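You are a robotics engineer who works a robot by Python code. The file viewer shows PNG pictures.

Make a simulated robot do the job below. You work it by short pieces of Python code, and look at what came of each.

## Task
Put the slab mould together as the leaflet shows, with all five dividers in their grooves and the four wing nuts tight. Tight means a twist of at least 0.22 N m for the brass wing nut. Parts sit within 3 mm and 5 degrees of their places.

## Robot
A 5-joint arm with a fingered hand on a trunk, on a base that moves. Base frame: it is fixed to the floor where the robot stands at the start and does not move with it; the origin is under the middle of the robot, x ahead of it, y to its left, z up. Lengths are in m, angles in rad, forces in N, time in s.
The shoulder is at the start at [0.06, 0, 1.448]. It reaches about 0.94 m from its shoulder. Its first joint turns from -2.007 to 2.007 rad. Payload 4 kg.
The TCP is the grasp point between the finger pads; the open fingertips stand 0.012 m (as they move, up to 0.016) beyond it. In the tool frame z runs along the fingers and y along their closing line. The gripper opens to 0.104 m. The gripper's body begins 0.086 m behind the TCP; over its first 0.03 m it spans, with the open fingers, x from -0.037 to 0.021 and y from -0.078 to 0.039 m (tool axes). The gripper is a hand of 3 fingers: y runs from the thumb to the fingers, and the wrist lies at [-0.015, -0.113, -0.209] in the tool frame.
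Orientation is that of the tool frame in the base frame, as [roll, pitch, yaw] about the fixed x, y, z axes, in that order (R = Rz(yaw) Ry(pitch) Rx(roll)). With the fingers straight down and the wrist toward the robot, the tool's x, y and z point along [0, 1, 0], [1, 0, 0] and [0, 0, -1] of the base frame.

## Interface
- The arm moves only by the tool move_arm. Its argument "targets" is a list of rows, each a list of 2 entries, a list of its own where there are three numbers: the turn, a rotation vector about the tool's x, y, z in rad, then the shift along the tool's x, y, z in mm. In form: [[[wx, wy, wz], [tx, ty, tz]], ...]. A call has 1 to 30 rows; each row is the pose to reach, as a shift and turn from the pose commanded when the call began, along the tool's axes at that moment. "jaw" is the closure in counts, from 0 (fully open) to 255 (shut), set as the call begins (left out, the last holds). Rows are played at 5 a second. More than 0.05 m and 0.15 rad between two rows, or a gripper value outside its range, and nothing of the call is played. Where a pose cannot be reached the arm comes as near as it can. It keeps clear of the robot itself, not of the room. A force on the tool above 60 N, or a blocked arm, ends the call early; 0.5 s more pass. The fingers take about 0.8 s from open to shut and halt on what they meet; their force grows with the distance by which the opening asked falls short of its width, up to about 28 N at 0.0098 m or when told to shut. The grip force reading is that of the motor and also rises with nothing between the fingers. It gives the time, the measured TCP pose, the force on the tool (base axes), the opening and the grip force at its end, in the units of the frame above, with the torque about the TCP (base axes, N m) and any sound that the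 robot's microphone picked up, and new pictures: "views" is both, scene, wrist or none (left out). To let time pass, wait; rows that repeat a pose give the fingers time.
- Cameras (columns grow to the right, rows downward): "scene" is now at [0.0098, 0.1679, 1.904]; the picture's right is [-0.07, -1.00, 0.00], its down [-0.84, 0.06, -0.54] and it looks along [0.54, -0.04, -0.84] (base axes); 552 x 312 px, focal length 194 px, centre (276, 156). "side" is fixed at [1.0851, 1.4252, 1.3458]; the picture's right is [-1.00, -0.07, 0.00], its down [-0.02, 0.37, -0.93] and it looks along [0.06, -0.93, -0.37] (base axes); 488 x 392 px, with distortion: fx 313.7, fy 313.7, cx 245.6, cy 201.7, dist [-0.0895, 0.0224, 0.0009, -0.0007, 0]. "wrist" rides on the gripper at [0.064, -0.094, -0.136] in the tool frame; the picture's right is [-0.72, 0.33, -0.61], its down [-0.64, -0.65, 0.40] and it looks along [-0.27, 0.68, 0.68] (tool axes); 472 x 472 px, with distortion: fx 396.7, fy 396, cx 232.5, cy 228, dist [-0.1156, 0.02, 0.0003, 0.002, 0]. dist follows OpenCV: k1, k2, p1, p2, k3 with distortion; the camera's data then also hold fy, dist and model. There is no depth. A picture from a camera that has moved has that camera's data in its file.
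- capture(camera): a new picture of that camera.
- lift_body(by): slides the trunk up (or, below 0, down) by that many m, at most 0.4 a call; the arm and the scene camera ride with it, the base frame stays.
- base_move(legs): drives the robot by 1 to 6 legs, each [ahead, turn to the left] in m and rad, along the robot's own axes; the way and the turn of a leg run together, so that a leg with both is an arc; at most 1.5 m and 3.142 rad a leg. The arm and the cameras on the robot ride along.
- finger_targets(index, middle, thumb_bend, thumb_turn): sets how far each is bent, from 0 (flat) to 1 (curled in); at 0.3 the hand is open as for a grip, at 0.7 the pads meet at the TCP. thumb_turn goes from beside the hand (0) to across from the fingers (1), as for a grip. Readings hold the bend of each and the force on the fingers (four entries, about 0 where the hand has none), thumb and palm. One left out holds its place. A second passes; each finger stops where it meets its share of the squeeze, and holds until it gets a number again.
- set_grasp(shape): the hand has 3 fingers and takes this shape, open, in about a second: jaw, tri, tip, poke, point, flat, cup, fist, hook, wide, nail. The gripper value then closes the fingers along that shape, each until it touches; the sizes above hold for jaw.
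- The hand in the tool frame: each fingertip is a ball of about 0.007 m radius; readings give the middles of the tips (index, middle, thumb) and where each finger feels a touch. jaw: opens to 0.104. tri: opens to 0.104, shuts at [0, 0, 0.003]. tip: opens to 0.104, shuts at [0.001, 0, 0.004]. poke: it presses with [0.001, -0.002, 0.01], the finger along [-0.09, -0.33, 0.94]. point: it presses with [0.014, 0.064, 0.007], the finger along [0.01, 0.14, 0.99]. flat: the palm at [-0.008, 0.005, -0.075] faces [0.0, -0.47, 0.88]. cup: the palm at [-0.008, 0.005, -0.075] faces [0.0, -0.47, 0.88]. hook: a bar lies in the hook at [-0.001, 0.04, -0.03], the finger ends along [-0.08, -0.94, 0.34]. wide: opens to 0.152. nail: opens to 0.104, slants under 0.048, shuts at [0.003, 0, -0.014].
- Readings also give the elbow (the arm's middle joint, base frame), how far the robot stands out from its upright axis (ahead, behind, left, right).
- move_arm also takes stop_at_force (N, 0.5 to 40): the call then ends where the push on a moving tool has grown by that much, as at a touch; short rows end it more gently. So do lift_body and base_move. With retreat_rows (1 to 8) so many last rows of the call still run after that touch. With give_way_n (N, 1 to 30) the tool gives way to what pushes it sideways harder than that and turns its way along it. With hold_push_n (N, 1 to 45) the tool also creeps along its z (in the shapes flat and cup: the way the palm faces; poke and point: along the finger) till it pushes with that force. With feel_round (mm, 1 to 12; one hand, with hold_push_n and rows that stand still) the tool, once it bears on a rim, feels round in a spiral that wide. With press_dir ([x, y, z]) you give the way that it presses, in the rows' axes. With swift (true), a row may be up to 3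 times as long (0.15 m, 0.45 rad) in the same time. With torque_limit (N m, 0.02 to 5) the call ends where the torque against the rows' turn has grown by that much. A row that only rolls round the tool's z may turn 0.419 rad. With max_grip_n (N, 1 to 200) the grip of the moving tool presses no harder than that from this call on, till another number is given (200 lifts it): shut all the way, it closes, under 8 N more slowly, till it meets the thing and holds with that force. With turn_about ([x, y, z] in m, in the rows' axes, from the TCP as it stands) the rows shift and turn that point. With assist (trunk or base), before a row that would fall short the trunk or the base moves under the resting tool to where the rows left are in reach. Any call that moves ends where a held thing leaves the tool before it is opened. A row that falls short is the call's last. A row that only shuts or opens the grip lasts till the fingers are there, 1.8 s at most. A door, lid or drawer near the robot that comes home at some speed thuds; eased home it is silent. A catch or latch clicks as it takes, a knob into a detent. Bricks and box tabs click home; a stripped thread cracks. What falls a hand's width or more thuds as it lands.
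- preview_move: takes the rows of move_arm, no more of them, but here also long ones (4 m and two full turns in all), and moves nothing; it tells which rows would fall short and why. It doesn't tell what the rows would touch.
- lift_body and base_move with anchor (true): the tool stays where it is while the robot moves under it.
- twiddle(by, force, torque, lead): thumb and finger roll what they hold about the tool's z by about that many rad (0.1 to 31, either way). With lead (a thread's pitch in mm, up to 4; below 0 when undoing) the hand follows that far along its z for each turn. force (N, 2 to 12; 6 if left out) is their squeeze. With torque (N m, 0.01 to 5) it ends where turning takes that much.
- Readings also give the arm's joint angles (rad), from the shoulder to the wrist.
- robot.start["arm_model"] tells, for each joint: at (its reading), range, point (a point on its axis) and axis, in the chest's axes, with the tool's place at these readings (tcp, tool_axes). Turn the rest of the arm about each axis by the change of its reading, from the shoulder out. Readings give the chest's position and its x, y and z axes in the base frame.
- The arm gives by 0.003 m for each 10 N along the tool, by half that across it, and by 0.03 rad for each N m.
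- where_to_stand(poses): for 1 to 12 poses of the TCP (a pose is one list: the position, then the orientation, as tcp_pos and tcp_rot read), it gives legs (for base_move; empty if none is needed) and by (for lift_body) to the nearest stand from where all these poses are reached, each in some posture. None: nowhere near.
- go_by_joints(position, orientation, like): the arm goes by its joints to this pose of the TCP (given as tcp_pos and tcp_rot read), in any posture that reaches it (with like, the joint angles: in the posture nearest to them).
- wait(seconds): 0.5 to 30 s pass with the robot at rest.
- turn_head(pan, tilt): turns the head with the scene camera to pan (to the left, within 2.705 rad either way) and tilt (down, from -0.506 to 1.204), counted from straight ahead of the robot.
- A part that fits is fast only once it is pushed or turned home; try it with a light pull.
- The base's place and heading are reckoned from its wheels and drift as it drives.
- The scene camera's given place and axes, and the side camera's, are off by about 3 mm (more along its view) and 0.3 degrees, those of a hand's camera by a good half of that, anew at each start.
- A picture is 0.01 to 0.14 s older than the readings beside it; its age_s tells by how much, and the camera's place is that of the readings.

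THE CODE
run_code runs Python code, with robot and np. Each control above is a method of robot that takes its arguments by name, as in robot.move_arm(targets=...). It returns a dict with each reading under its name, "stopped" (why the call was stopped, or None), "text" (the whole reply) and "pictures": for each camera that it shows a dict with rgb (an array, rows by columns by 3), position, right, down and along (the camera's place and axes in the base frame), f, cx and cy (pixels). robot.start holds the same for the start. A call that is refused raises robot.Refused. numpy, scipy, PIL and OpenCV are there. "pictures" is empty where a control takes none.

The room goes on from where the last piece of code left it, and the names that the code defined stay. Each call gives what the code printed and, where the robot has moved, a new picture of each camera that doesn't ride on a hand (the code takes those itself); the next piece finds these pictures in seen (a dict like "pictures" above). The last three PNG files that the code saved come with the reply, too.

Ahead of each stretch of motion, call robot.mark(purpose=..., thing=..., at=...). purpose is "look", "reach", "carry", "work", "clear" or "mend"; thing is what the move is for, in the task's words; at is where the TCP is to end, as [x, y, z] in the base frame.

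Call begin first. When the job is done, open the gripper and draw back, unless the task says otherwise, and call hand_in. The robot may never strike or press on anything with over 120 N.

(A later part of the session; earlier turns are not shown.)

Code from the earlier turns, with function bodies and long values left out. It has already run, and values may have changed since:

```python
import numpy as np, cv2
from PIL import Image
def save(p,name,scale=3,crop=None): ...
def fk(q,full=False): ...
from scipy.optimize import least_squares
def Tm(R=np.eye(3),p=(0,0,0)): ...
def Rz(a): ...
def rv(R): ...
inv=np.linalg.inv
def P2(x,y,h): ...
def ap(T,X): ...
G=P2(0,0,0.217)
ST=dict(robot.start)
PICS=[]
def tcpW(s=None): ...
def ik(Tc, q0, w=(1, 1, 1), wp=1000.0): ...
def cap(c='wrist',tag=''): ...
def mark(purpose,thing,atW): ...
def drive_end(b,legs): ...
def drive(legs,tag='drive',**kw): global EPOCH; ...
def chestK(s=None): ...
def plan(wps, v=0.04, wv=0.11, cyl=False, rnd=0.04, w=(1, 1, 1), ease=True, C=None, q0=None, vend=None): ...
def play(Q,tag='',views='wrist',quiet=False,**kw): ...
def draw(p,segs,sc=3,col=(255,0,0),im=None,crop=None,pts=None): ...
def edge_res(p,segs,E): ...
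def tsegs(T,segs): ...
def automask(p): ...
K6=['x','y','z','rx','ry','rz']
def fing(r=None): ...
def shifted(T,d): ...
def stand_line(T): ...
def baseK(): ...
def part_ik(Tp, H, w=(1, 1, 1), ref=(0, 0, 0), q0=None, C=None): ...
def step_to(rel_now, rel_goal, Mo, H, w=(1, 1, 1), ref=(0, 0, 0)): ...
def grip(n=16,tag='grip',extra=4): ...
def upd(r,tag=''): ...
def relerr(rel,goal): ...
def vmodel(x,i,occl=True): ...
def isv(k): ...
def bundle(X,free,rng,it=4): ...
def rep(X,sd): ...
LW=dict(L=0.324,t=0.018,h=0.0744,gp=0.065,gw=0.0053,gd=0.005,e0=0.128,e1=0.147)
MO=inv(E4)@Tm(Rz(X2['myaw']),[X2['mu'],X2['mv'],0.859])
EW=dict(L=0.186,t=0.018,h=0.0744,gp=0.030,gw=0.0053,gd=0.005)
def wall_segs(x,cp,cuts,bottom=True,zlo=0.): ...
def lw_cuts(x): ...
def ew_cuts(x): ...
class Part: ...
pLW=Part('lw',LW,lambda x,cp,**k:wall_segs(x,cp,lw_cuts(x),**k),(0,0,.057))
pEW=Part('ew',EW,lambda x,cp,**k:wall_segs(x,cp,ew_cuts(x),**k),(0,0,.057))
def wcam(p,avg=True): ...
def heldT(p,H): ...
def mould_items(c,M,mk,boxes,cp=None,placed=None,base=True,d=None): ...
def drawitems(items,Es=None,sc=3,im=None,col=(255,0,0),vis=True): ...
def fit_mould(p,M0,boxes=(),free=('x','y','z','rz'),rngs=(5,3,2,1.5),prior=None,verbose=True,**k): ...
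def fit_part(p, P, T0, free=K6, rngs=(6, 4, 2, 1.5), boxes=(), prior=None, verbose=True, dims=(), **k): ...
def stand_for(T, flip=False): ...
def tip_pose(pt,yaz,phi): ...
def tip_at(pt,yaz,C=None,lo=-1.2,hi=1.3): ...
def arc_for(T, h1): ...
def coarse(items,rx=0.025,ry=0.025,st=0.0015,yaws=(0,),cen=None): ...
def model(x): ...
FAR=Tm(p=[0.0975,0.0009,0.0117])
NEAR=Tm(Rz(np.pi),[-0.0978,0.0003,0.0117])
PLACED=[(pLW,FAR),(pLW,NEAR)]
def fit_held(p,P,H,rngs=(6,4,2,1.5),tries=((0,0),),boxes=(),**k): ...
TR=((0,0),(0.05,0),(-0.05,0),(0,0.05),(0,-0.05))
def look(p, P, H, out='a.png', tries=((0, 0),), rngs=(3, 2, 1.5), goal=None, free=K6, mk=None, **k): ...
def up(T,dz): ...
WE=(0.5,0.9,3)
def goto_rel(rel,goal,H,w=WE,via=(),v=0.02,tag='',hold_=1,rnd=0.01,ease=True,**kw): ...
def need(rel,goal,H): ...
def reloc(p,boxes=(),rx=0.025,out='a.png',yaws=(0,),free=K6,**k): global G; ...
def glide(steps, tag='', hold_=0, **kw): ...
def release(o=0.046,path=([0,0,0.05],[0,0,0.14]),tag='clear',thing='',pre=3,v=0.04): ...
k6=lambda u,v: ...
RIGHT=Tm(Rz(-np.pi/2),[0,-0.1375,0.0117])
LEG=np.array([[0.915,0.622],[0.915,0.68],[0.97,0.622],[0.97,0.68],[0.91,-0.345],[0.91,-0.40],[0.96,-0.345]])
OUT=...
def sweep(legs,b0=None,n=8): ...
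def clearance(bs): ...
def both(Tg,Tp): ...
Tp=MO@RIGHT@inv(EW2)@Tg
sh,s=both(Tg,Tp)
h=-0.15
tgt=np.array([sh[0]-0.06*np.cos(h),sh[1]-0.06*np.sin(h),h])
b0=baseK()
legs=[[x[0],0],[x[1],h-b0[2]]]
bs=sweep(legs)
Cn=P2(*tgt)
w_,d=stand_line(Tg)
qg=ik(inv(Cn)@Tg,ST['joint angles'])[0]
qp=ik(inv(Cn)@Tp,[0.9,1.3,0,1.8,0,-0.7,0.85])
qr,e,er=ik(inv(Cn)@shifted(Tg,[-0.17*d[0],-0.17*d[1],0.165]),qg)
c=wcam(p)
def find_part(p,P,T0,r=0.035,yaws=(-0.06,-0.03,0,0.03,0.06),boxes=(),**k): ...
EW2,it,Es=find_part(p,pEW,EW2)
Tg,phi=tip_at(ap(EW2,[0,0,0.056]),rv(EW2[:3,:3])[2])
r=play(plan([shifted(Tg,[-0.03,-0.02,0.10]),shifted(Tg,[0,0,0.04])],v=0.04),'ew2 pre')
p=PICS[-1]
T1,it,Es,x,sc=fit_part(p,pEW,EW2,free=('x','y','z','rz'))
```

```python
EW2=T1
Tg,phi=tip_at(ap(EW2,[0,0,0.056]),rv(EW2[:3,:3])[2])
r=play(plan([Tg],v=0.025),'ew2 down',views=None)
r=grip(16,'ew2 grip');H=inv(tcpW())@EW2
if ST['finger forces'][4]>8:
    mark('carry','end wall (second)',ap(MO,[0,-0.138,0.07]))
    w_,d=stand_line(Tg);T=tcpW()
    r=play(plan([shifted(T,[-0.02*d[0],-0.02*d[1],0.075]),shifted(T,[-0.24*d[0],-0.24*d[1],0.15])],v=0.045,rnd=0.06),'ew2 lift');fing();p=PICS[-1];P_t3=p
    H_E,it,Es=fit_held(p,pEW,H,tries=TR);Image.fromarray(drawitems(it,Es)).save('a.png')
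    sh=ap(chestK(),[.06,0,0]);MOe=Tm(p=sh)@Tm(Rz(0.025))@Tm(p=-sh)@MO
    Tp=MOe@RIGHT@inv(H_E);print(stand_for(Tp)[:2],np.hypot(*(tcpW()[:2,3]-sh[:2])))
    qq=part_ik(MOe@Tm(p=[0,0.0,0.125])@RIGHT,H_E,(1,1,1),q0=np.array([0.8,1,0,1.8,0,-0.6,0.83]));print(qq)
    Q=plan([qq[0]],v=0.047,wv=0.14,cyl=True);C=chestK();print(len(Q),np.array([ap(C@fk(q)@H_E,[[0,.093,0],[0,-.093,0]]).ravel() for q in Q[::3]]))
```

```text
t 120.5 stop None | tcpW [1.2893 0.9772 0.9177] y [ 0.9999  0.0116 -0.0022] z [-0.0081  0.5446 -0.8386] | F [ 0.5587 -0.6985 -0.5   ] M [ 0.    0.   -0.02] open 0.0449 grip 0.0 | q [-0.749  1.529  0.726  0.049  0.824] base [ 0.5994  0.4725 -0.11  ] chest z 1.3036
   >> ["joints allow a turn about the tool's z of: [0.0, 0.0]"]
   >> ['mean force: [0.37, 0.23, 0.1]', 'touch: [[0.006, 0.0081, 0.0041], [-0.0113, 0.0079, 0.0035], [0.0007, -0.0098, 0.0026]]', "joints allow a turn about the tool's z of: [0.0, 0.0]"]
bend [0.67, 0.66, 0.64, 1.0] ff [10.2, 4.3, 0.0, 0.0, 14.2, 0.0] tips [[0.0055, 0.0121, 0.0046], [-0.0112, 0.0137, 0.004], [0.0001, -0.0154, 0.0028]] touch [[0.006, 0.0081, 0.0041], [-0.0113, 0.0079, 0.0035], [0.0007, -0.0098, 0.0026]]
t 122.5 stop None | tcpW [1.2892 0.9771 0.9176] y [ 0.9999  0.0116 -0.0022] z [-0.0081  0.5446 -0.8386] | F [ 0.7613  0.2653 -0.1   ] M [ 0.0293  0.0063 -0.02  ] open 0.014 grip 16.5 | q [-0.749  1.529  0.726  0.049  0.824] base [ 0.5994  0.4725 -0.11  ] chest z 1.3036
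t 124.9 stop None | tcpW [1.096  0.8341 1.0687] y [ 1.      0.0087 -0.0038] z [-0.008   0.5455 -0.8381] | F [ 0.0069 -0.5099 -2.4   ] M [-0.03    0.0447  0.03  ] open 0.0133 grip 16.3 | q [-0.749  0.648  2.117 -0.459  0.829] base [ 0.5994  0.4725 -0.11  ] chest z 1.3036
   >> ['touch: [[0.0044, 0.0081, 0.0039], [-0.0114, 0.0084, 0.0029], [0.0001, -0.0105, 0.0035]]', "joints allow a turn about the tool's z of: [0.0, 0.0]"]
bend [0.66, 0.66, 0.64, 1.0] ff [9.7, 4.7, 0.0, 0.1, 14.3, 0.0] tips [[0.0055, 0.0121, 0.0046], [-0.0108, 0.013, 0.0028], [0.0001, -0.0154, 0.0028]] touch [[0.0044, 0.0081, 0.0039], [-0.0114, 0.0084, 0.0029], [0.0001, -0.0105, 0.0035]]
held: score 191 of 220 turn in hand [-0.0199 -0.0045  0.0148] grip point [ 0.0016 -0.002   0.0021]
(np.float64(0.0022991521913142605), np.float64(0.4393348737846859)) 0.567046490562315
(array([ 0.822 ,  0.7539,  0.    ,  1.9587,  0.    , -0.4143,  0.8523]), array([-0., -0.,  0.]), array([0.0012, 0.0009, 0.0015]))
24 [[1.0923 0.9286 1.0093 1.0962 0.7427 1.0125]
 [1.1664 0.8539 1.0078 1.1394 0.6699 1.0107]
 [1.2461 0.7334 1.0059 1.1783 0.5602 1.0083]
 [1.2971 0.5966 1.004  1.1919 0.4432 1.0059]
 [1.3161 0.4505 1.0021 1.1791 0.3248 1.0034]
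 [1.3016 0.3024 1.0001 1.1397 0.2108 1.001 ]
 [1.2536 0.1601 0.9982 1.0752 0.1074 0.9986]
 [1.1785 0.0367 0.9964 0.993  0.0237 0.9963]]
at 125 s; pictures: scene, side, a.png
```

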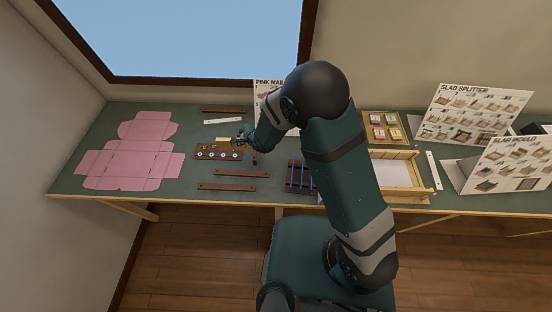

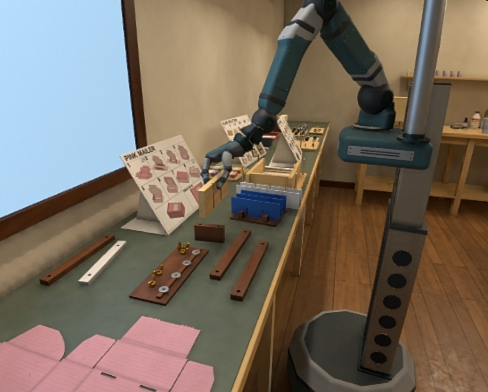

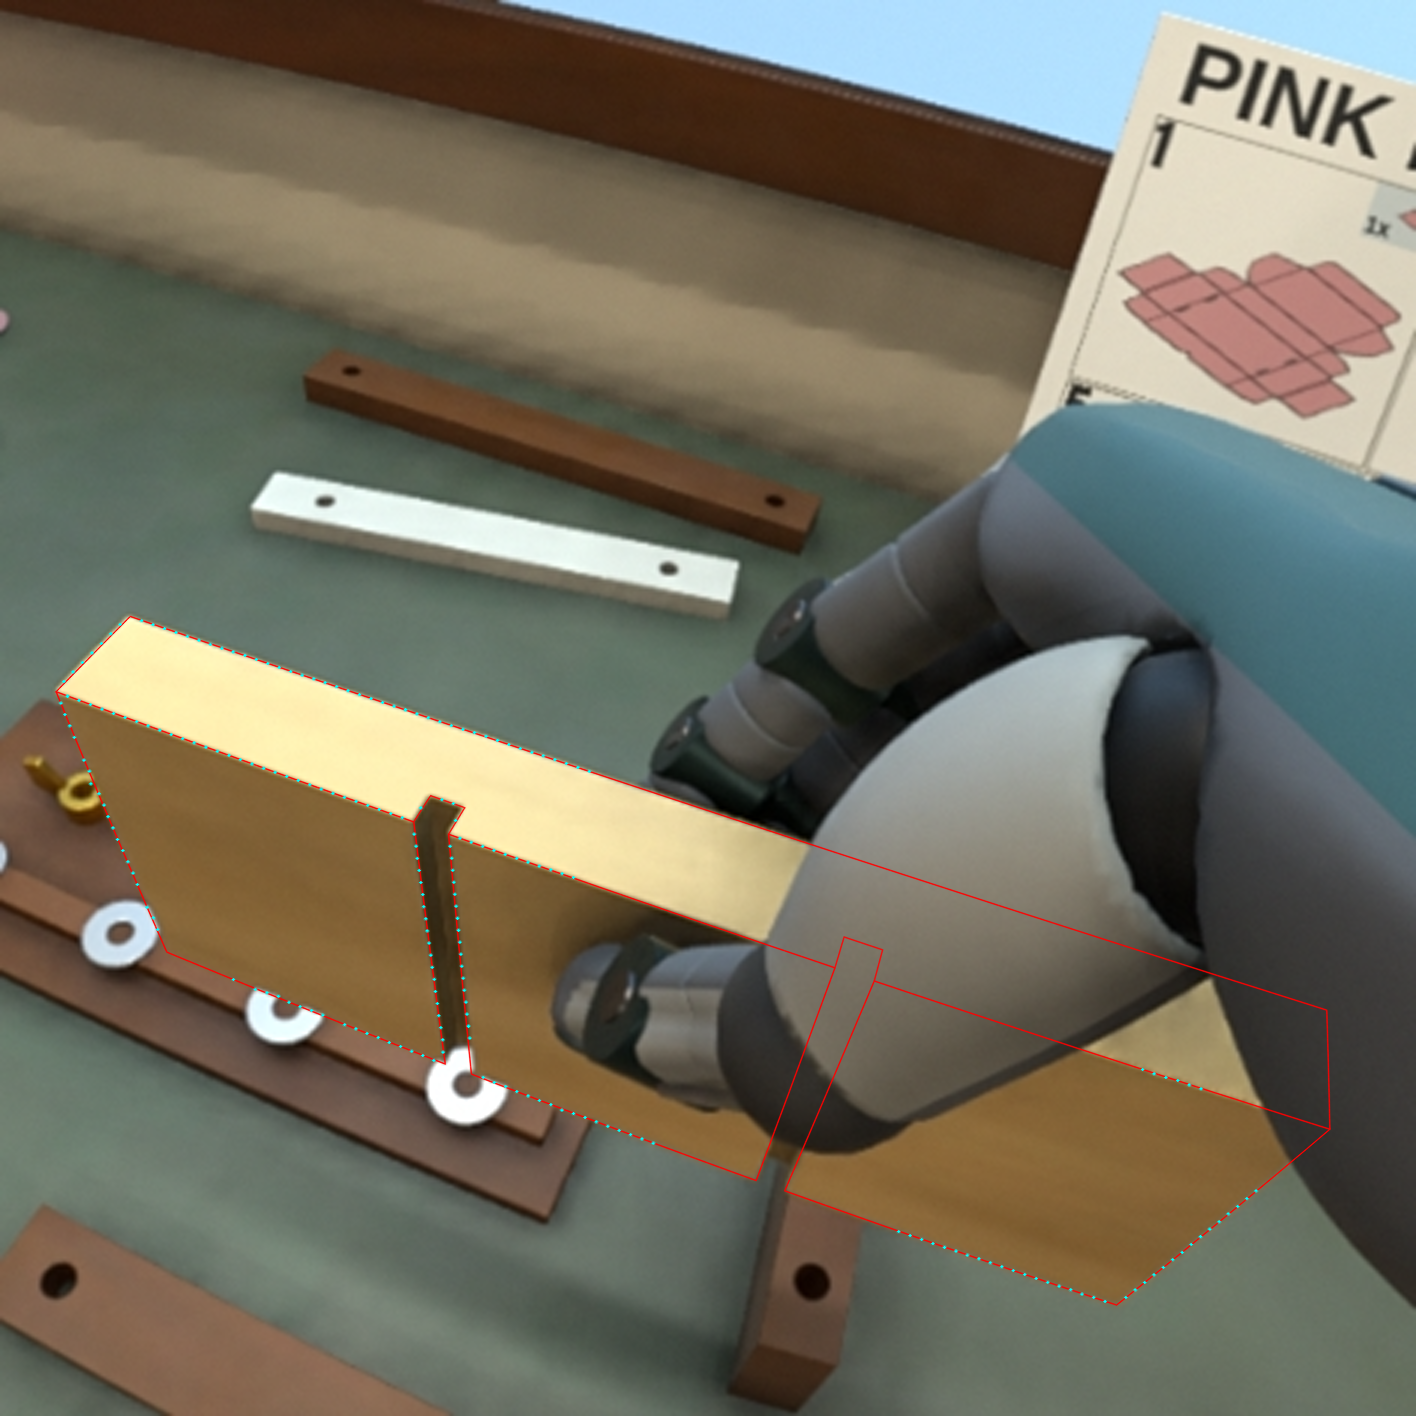

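```python
r=play(Q,'ew2 swing');p=PICS[-1];fing()
H_E,it,Es=fit_held(p,pEW,H_E,tries=TR)
dG=MO@inv(MOe);G=dG@G
for q_ in PICS:
    if q_['epoch']==p['epoch']: q_['G']=G.copy()
d=reloc(p,[pEW.box(heldT(p,H_E),0.002)],0.02,None,yaws=(-0.015,0,0.015))
RIGHT=Tm(Rz(-np.pi/2-0.003),[-0.0002,-0.1371,0.0117])
H_E,M1,rel=look(p,pEW,H_E,goal=up(RIGHT,0.0742))
print(step_to(rel,up(RIGHT,0.078),MO,H_E,WE)[2],stand_for(need(rel,RIGHT,H_E))[:2])
```

```text
t 130.0 stop None | tcpW [1.054  0.0001 1.0505] y [-0.0142 -0.9998 -0.0129] z [ 0.5648  0.0026 -0.8252] | F [ 0.0628 -0.2933 -0.9   ] M [ 0.0237 -0.0154  0.02  ] open 0.0133 grip 15.7 | q [ 0.822  0.761  1.955 -0.414  0.859] base [ 0.5994  0.4725 -0.11  ] chest z 1.3036
   >> ['touch: [[0.0054, 0.0088, 0.0041], [-0.0111, 0.0079, 0.0036], [-0.0001, -0.0099, 0.0029]]', "joints allow a turn about the tool's z of: [0.0, 0.0]"]
bend [0.66, 0.66, 0.64, 1.0] ff [9.7, 4.6, 0.0, 0.0, 14.1, 0.0] tips [[0.0055, 0.0121, 0.0046], [-0.0108, 0.013, 0.0028], [0.0001, -0.0154, 0.0028]] touch [[0.0054, 0.0088, 0.0041], [-0.0111, 0.0079, 0.0036], [-0.0001, -0.0099, 0.0029]]
held: score 187 of 224 turn in hand [-0.0023  0.0121  0.0055] grip point [ 0.0018 -0.0018  0.0023]
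n [134, 68, 27, 0] median |res| 0.08 px x=-0.0006(0.0001) y=0.0008(0.0001) z=-0.0000(0.0002) rx=-0.0015(0.0012) ry=-0.0004(0.0014) rz=0.0052(0.0006)
drift [-0.0008  0.0001 -0.    ] [-0.0015 -0.0004 -0.0098]
held: score 187 of 224 turn in hand [ 0. -0.  0.] grip point [ 0.0018 -0.0018  0.0023]
mould: n [138, 70, 29, 0] med 0.08 moved [ 0.     -0.0001 -0.0001] [-0.0017 -0.0004  0.0001]
ends [ 0.0942 -0.1368  0.1333 -0.0918 -0.1385  0.133 ] err [0.0005 0.0014 0.0473] [0.0015 0.0196 0.0119]
[0.0241 0.0057 0.0009] (np.float64(0.01865527405843046), np.float64(0.42387673521255465))
at 130 s; pictures: scene, side, a.png
```

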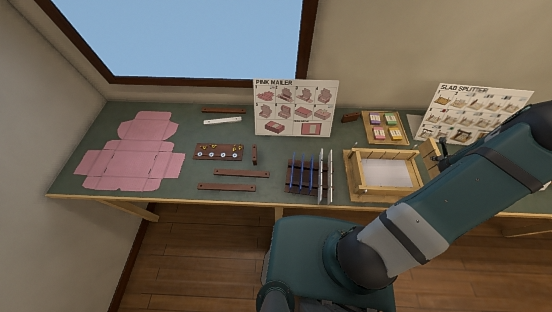

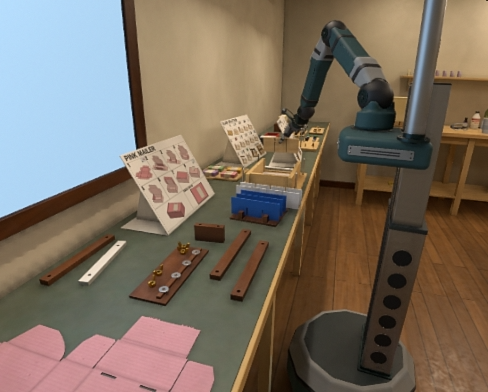

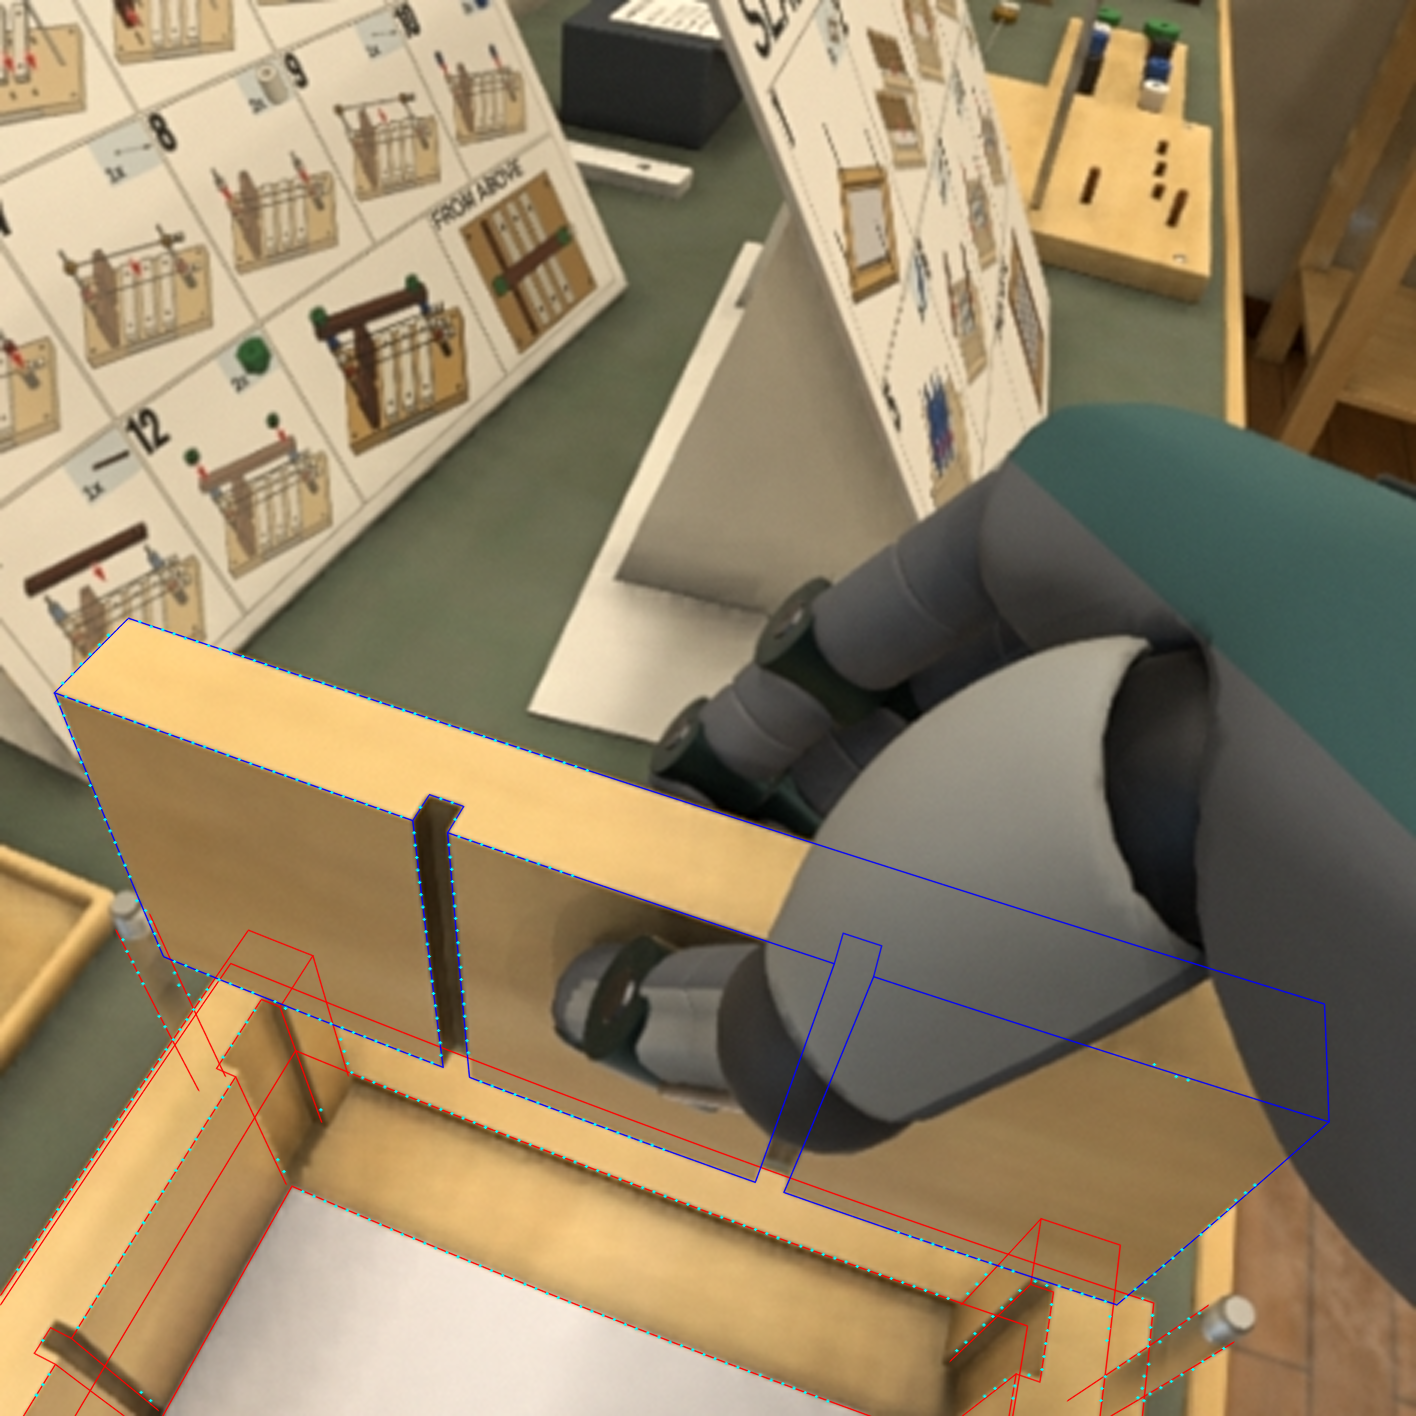

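```python
import inspect
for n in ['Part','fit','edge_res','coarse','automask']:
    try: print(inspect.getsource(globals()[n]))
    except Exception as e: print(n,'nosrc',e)
mark('carry','second end wall',(MO@RIGHT@inv(H_E))[:3,3])
r=goto_rel(rel,up(RIGHT,0.081),H_E,tag='ew2 down')
p=PICS[-1]
H_E,M1,rel=look(p,pEW,H_E,goal=up(RIGHT,0.0742))
```

```text
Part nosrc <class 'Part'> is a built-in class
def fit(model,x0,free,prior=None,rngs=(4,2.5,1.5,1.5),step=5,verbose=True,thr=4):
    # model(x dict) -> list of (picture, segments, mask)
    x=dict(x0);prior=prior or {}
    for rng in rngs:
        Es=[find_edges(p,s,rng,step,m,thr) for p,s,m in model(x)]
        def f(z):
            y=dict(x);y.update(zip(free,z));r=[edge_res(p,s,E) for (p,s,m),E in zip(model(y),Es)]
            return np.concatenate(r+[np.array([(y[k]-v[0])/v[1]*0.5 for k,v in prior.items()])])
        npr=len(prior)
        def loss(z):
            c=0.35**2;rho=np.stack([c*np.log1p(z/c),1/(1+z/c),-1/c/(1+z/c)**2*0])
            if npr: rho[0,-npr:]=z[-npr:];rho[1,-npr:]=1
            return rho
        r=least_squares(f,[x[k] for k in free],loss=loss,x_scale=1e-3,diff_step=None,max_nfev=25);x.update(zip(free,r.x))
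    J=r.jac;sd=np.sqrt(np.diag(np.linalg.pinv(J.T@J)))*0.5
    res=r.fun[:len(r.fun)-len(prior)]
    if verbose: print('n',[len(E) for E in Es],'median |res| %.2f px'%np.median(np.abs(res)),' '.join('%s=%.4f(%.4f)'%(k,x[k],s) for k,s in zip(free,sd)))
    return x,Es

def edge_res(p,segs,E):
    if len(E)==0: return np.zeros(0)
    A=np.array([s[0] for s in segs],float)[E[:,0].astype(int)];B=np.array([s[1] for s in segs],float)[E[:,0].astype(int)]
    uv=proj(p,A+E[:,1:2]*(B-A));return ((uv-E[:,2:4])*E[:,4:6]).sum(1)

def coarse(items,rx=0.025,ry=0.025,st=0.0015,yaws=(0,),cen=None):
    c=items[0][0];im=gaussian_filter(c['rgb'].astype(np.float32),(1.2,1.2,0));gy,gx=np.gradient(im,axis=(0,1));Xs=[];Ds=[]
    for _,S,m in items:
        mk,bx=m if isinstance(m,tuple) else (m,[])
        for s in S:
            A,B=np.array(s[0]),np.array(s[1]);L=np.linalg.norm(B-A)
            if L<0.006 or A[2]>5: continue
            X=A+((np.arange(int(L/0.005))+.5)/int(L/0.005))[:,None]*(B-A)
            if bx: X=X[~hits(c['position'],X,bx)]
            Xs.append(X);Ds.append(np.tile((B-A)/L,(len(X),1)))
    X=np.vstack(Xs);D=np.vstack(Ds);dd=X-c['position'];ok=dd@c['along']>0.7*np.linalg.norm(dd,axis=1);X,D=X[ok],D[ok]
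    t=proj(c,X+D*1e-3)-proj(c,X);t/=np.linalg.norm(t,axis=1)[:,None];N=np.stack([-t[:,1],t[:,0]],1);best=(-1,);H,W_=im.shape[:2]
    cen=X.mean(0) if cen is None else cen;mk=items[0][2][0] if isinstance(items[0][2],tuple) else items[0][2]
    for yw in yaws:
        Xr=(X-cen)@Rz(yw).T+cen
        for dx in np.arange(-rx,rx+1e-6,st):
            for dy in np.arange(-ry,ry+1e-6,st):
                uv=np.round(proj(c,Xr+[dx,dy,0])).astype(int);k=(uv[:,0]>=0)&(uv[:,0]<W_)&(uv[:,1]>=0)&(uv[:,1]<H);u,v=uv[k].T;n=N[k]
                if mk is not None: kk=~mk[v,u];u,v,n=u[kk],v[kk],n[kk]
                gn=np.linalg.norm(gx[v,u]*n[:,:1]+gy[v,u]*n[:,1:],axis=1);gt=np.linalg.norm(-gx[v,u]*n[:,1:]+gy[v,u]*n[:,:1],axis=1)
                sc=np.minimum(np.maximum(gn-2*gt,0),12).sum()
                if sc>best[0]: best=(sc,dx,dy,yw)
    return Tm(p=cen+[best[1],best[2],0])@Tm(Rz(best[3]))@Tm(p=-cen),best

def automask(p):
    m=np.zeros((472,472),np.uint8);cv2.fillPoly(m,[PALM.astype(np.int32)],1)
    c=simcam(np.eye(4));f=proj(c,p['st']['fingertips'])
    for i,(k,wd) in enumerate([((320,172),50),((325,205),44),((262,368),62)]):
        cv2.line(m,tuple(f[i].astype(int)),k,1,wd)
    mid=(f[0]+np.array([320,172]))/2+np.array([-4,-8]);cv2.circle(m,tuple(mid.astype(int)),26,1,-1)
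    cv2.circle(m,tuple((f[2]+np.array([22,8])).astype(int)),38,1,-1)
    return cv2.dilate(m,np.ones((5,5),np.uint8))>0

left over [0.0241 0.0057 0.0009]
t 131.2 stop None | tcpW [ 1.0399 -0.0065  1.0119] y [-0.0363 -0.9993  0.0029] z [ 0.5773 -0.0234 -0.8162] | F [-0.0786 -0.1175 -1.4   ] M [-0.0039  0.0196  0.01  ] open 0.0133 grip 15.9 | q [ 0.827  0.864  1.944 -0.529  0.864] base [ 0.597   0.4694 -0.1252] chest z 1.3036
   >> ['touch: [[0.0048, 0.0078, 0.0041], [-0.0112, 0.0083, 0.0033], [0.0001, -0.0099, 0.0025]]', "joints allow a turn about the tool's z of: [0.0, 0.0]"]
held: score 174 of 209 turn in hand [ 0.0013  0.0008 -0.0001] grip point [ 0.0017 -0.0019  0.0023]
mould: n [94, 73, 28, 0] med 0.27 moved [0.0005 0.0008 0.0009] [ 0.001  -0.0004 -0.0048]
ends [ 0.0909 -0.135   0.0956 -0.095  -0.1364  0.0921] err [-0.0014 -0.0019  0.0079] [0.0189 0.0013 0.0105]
at 131 s; pictures: scene, side, a.png
```

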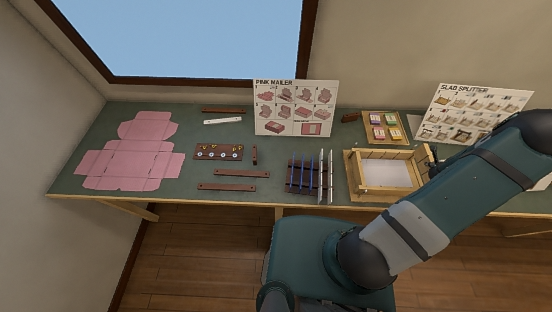

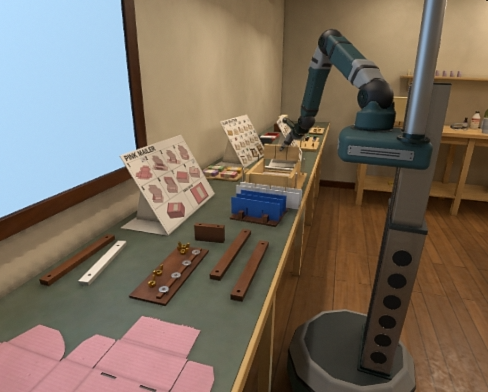

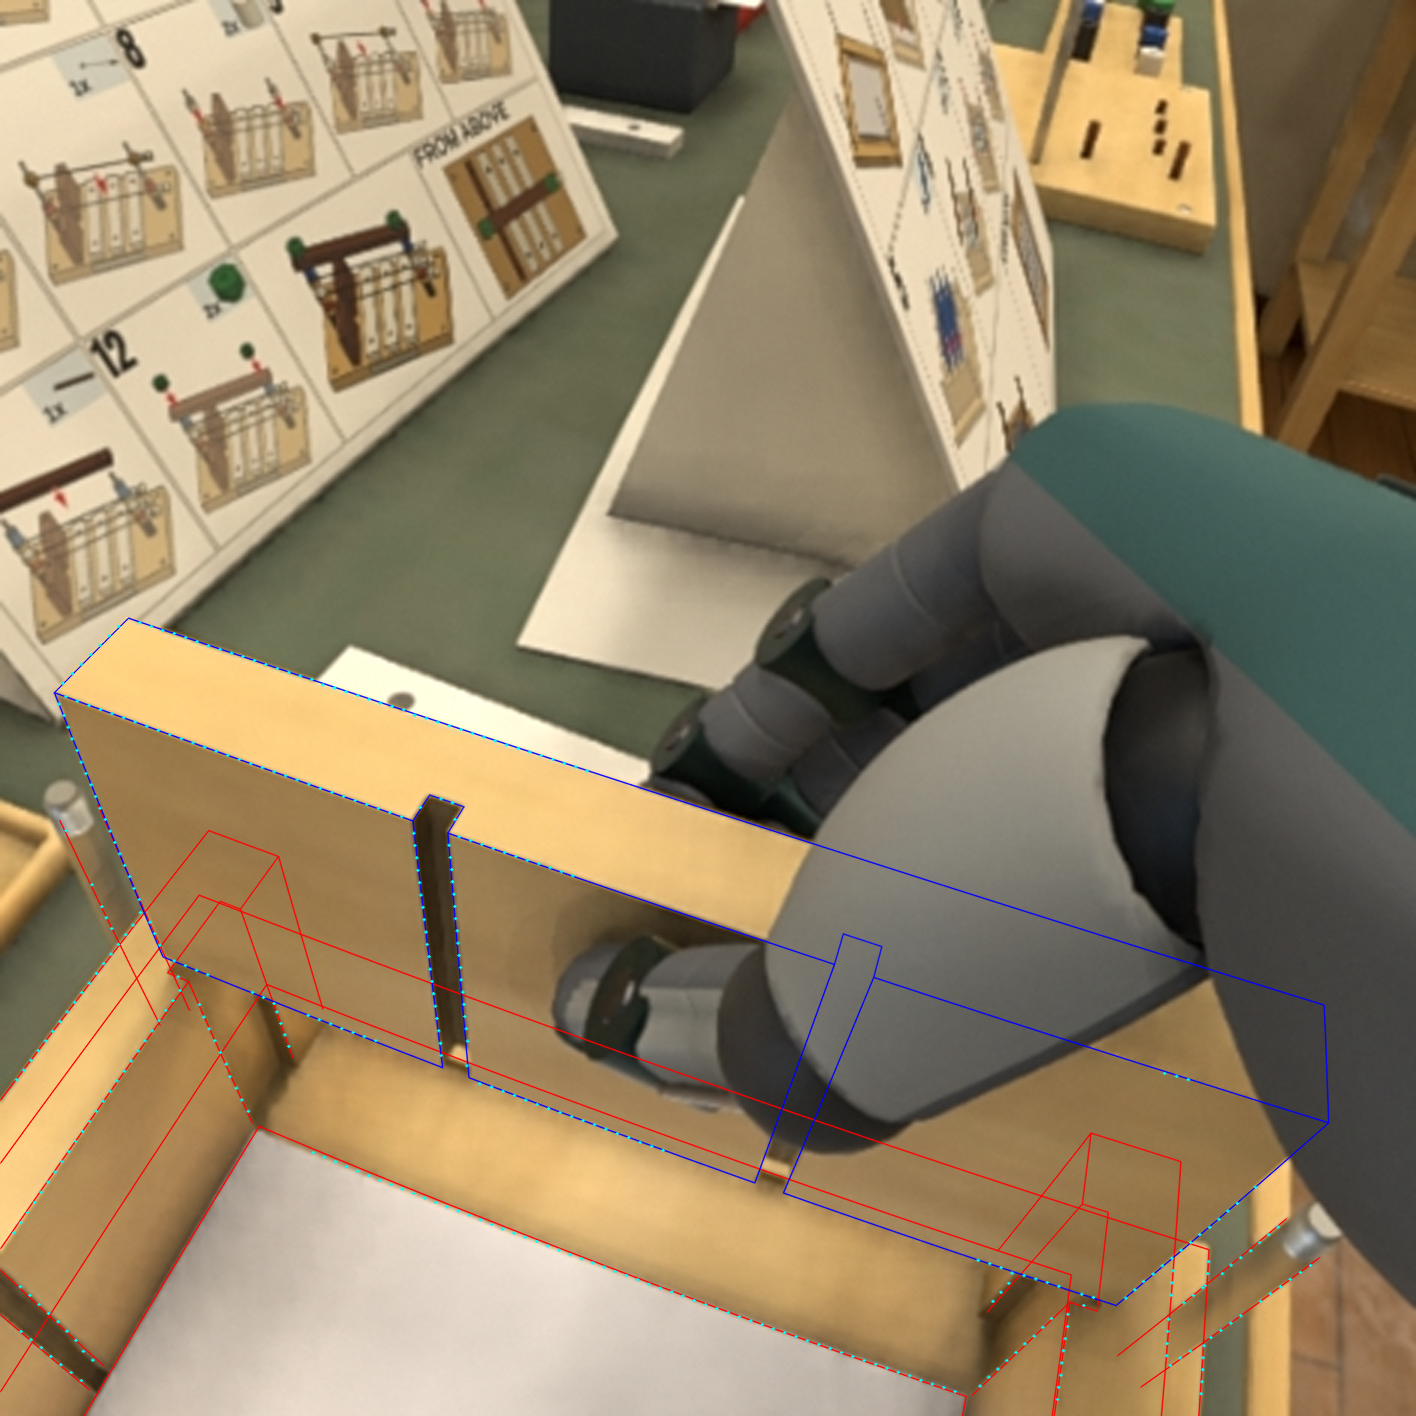

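```python
Th=heldT(p,H_E)
for pr in [dict(x=(0,.005),y=(0,.005),rz=(0,.02))]:
  for d0 in [(0,0,0),(0.002,0,0),(0.002,0.001,-0.01),(-0.002,0.001,-0.01),(0.001,0.001,0.005),(0.003,0.0,-0.015)]:
    M0=MO@Tm(p=[0,-0.13,0])@Tm(Rz(d0[2]),[d0[0],d0[1],0])@Tm(p=[0,0.13,0])
    M1,it2,Es2=fit_mould(p,M0,[pEW.box(Th,0.001)],free=K6,rngs=(4,3,2,1.5),prior=pr,verbose=False)
    res=np.concatenate([edge_res(c,S,E) for (c,S,m),E in zip(it2,Es2)])
    d=inv(MO)@M1;rel_=inv(M1)@Th
    print(d0,[len(E) for E in Es2],'med %.2f'%np.median(np.abs(res)),(np.abs(res)<0.3).sum(),d[:3,3],rv(d[:3,:3]),ap(rel_,[[0,.093,0],[0,-.093,0]]).ravel())
Image.fromarray(drawitems(it2,Es2)).save('a.png')
```

```text
(0, 0, 0) [94, 73, 28, 0] med 0.27 105 [0.0005 0.0008 0.0009] [ 0.001  -0.0003 -0.005 ] [ 0.0909 -0.1349  0.0956 -0.095  -0.1364  0.0921]
(0.002, 0, 0) [107, 46, 28, 0] med 0.12 144 [-0.0004  0.0013  0.0006] [-0.004   0.0008  0.0019] [ 0.0908 -0.1365  0.0953 -0.0952 -0.1367  0.0915]
(0.002, 0.001, -0.01) [94, 73, 28, 0] med 0.27 105 [0.0005 0.0008 0.0009] [ 0.001  -0.0003 -0.005 ] [ 0.0909 -0.1349  0.0956 -0.095  -0.1364  0.0921]
(-0.002, 0.001, -0.01) [94, 73, 28, 0] med 0.27 106 [0.0005 0.0008 0.0009] [ 0.001  -0.0002 -0.005 ] [ 0.0909 -0.1349  0.0956 -0.095  -0.1364  0.0921]
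(0.001, 0.001, 0.005) [107, 46, 29, 0] med 0.12 143 [-0.0004  0.0013  0.0007] [-0.004   0.0008  0.0019] [ 0.0908 -0.1365  0.0953 -0.0952 -0.1367  0.0915]
(0.003, 0.0, -0.015) [79, 48, 9, 0] med 0.10 121 [ 0.0012  0.0003 -0.0018] [ 0.0012 -0.0012  0.0043] [ 0.089  -0.1353  0.0983 -0.0969 -0.135   0.0949]
at 131 s; pictures: a.png
```

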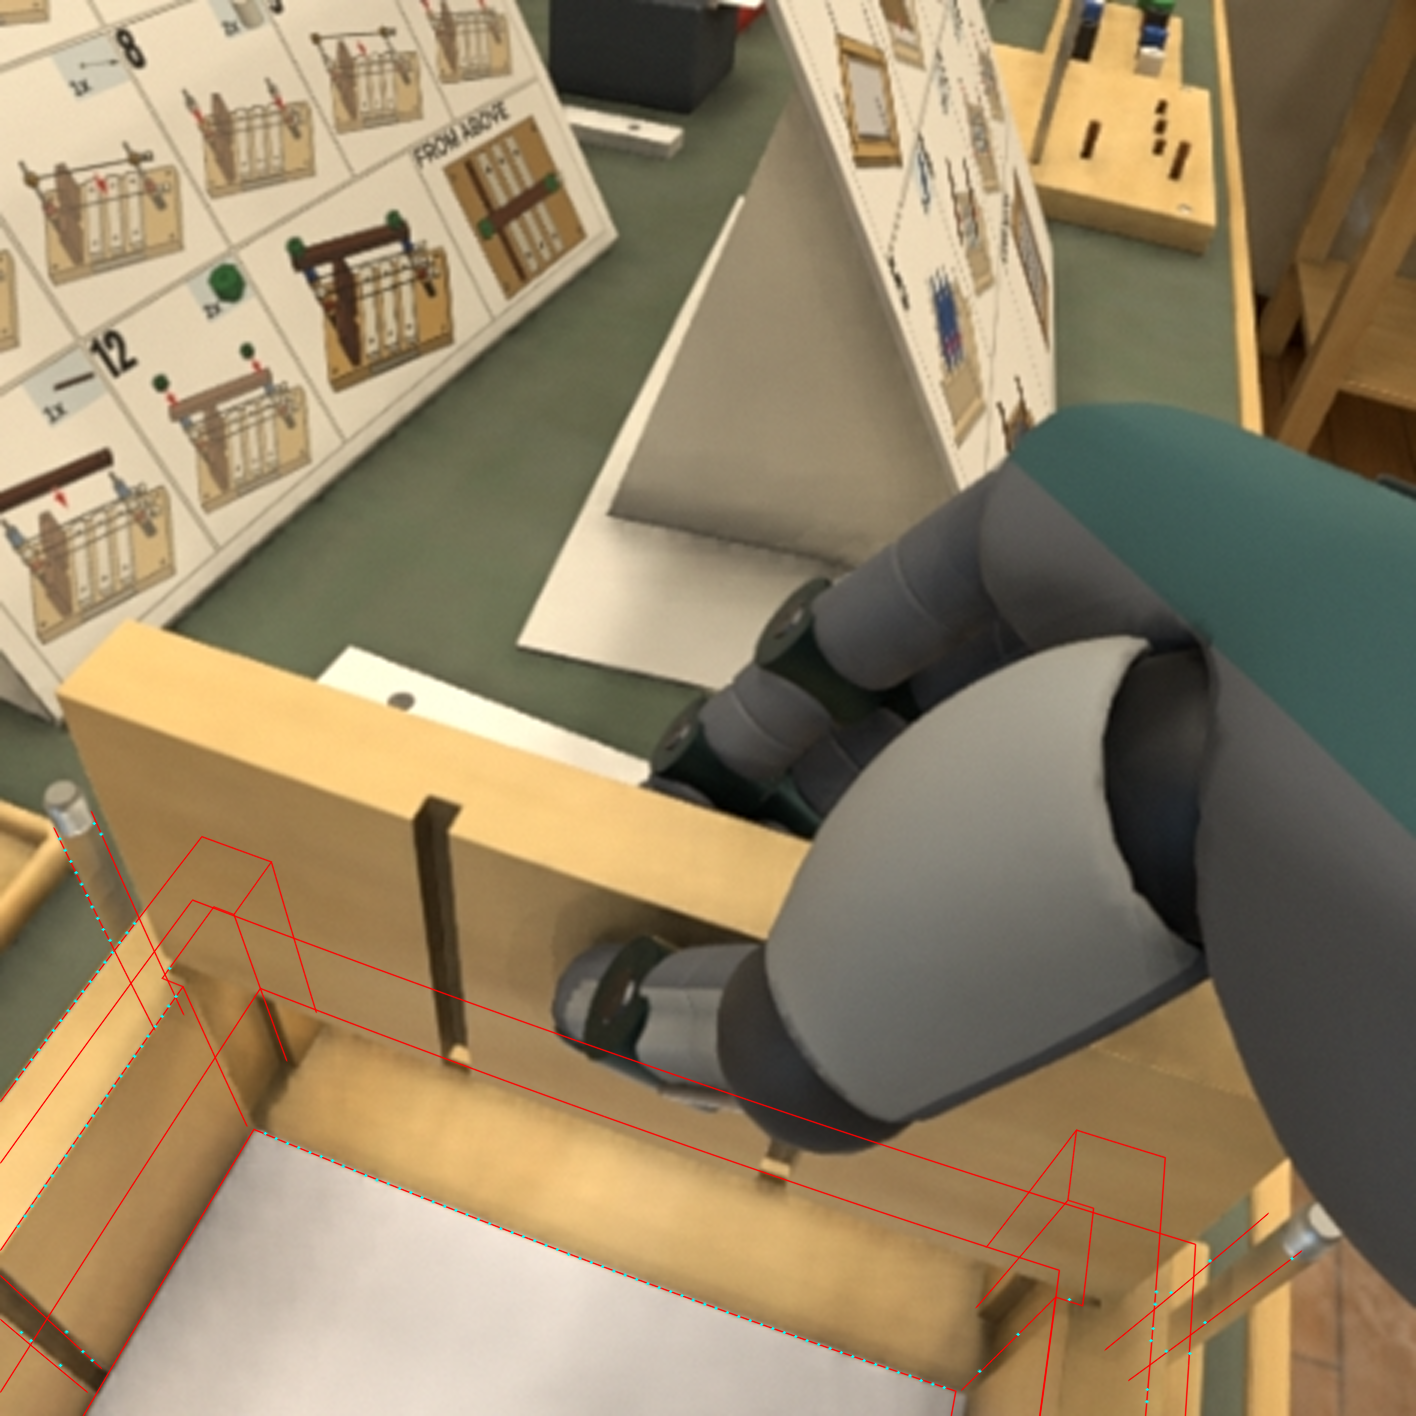

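```python
d0=(0.002,0,0)
M0=MO@Tm(p=[0,-0.13,0])@Tm(Rz(d0[2]),[d0[0],d0[1],0])@Tm(p=[0,0.13,0])
M1,it2,Es2=fit_mould(p,M0,[pEW.box(Th,0.001)],free=K6,rngs=(4,3,2,1.5),prior=pr,verbose=True)
rel=inv(M1)@Th;print(relerr(rel,up(RIGHT,0.0742)))
Image.fromarray(drawitems(it2,Es2)).save('a.png')
for nm,T in (('far',FAR),('near',NEAR)):
    T1,it,Es,x,sc=fit_part(p,pLW,M1@T,free=('x','y'),rngs=(4,3,2,1.5),boxes=[pEW.box(Th,0.001)],bottom=False,zlo=0.008)
    print(nm,(inv(M1)@T1)[:3,3],sc,len(Es[0]))
print(LW,EW)
```

```text
n [107, 46, 28, 0] median |res| 0.12 px x=-0.0024(0.0001) y=0.0013(0.0001) z=0.0006(0.0002) rx=-0.0040(0.0011) ry=0.0008(0.0011) rz=0.0019(0.0006)
(array([-0.0005, -0.002 ,  0.0075]), array([0.0201, 0.0062, 0.0038]))
n [72] median |res| 0.09 px x=0.0000(0.0001) y=-0.0015(0.0001)
far [ 0.0975 -0.0006  0.0117] 68 72
n [27] median |res| 0.16 px x=-0.0001(0.0001) y=0.0004(0.0002)
near [-0.0977 -0.0001  0.0117] 20 27
{'L': 0.324, 't': 0.018, 'h': 0.0742, 'gp': 0.065, 'gw': 0.0053, 'gd': 0.005, 'e0': 0.1282, 'e1': 0.1471} {'L': 0.186, 't': 0.018, 'h': 0.074, 'gp': 0.0301, 'gw': 0.0053, 'gd': 0.005}
at 131 s; pictures: a.png
```

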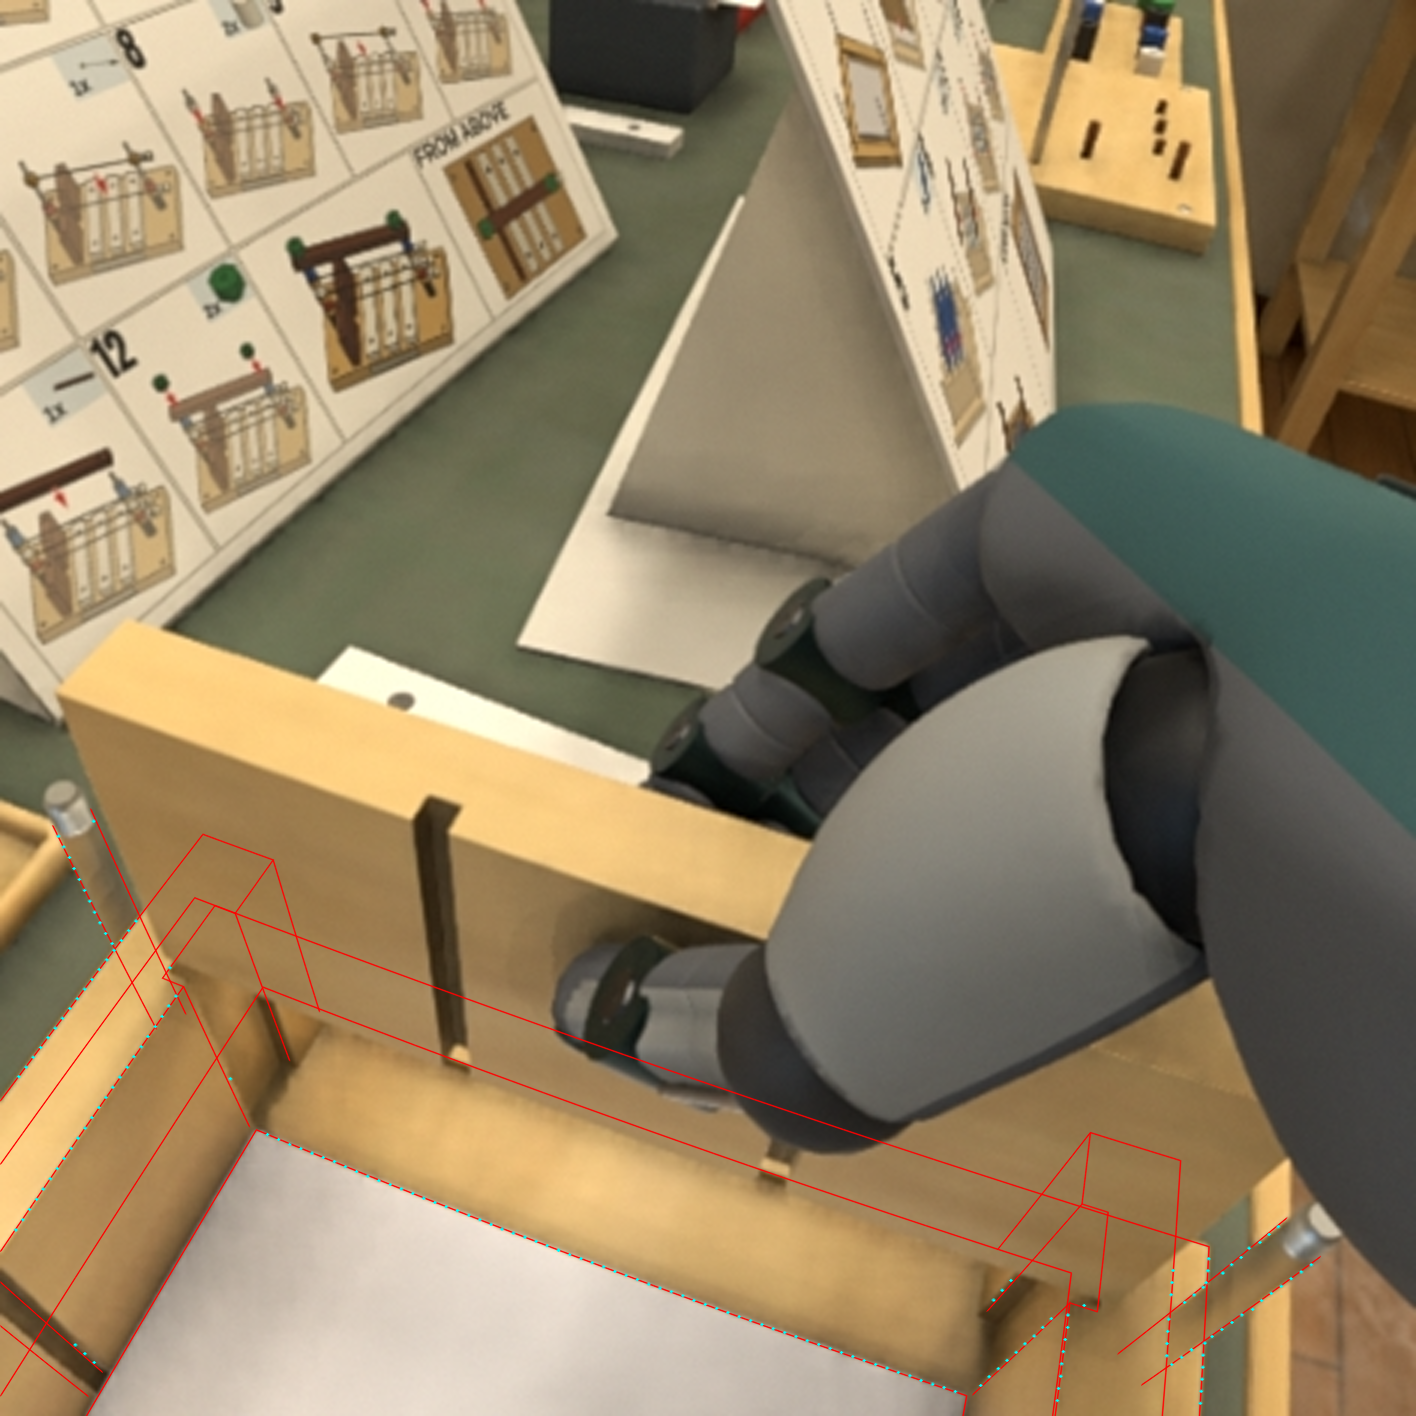

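```python
FAR[1,3]=-0.0005;NEAR[1,3]=0.0
print([T[:3,3] for P,T in PLACED])
M1,it2,Es2=fit_mould(p,M1,[pEW.box(Th,0.001)],free=K6,rngs=(3,2,1.5),prior=pr,verbose=True)
for nm,T in (('far',FAR),('near',NEAR)):
    T1,it,Es,x,sc=fit_part(p,pLW,M1@T,free=('x','y'),rngs=(3,2,1.5),boxes=[pEW.box(Th,0.001)],bottom=False,zlo=0.008)
    print(nm,(inv(M1)@T1)[:3,3],sc,len(Es[0]))
RIGHT=Tm(Rz(-np.pi/2-0.0025),[-0.0001,-0.1379,0.0117])
rel=inv(M1)@Th;print(relerr(rel,up(RIGHT,0.0742)))
Image.fromarray(drawitems(it2,Es2)).save('a.png')
```

```text
[array([ 0.0975, -0.0005,  0.0117]), array([-0.0978,  0.    ,  0.0117]), array([0.    , 0.1384, 0.0117])]
n [108, 72, 28, 0] median |res| 0.11 px x=0.0001(0.0001) y=-0.0000(0.0001) z=-0.0002(0.0002) rx=-0.0013(0.0010) ry=0.0002(0.0010) rz=-0.0004(0.0005)
n [72] median |res| 0.09 px x=0.0000(0.0001) y=-0.0001(0.0001)
far [ 0.0975 -0.0006  0.0117] 68 72
n [27] median |res| 0.15 px x=-0.0001(0.0001) y=0.0002(0.0002)
near [-0.0977 -0.0002  0.0117] 20 27
(array([-0.0012, -0.0021,  0.0075]), array([0.0204, 0.0075, 0.0037]))
at 131 s; pictures: a.png
```

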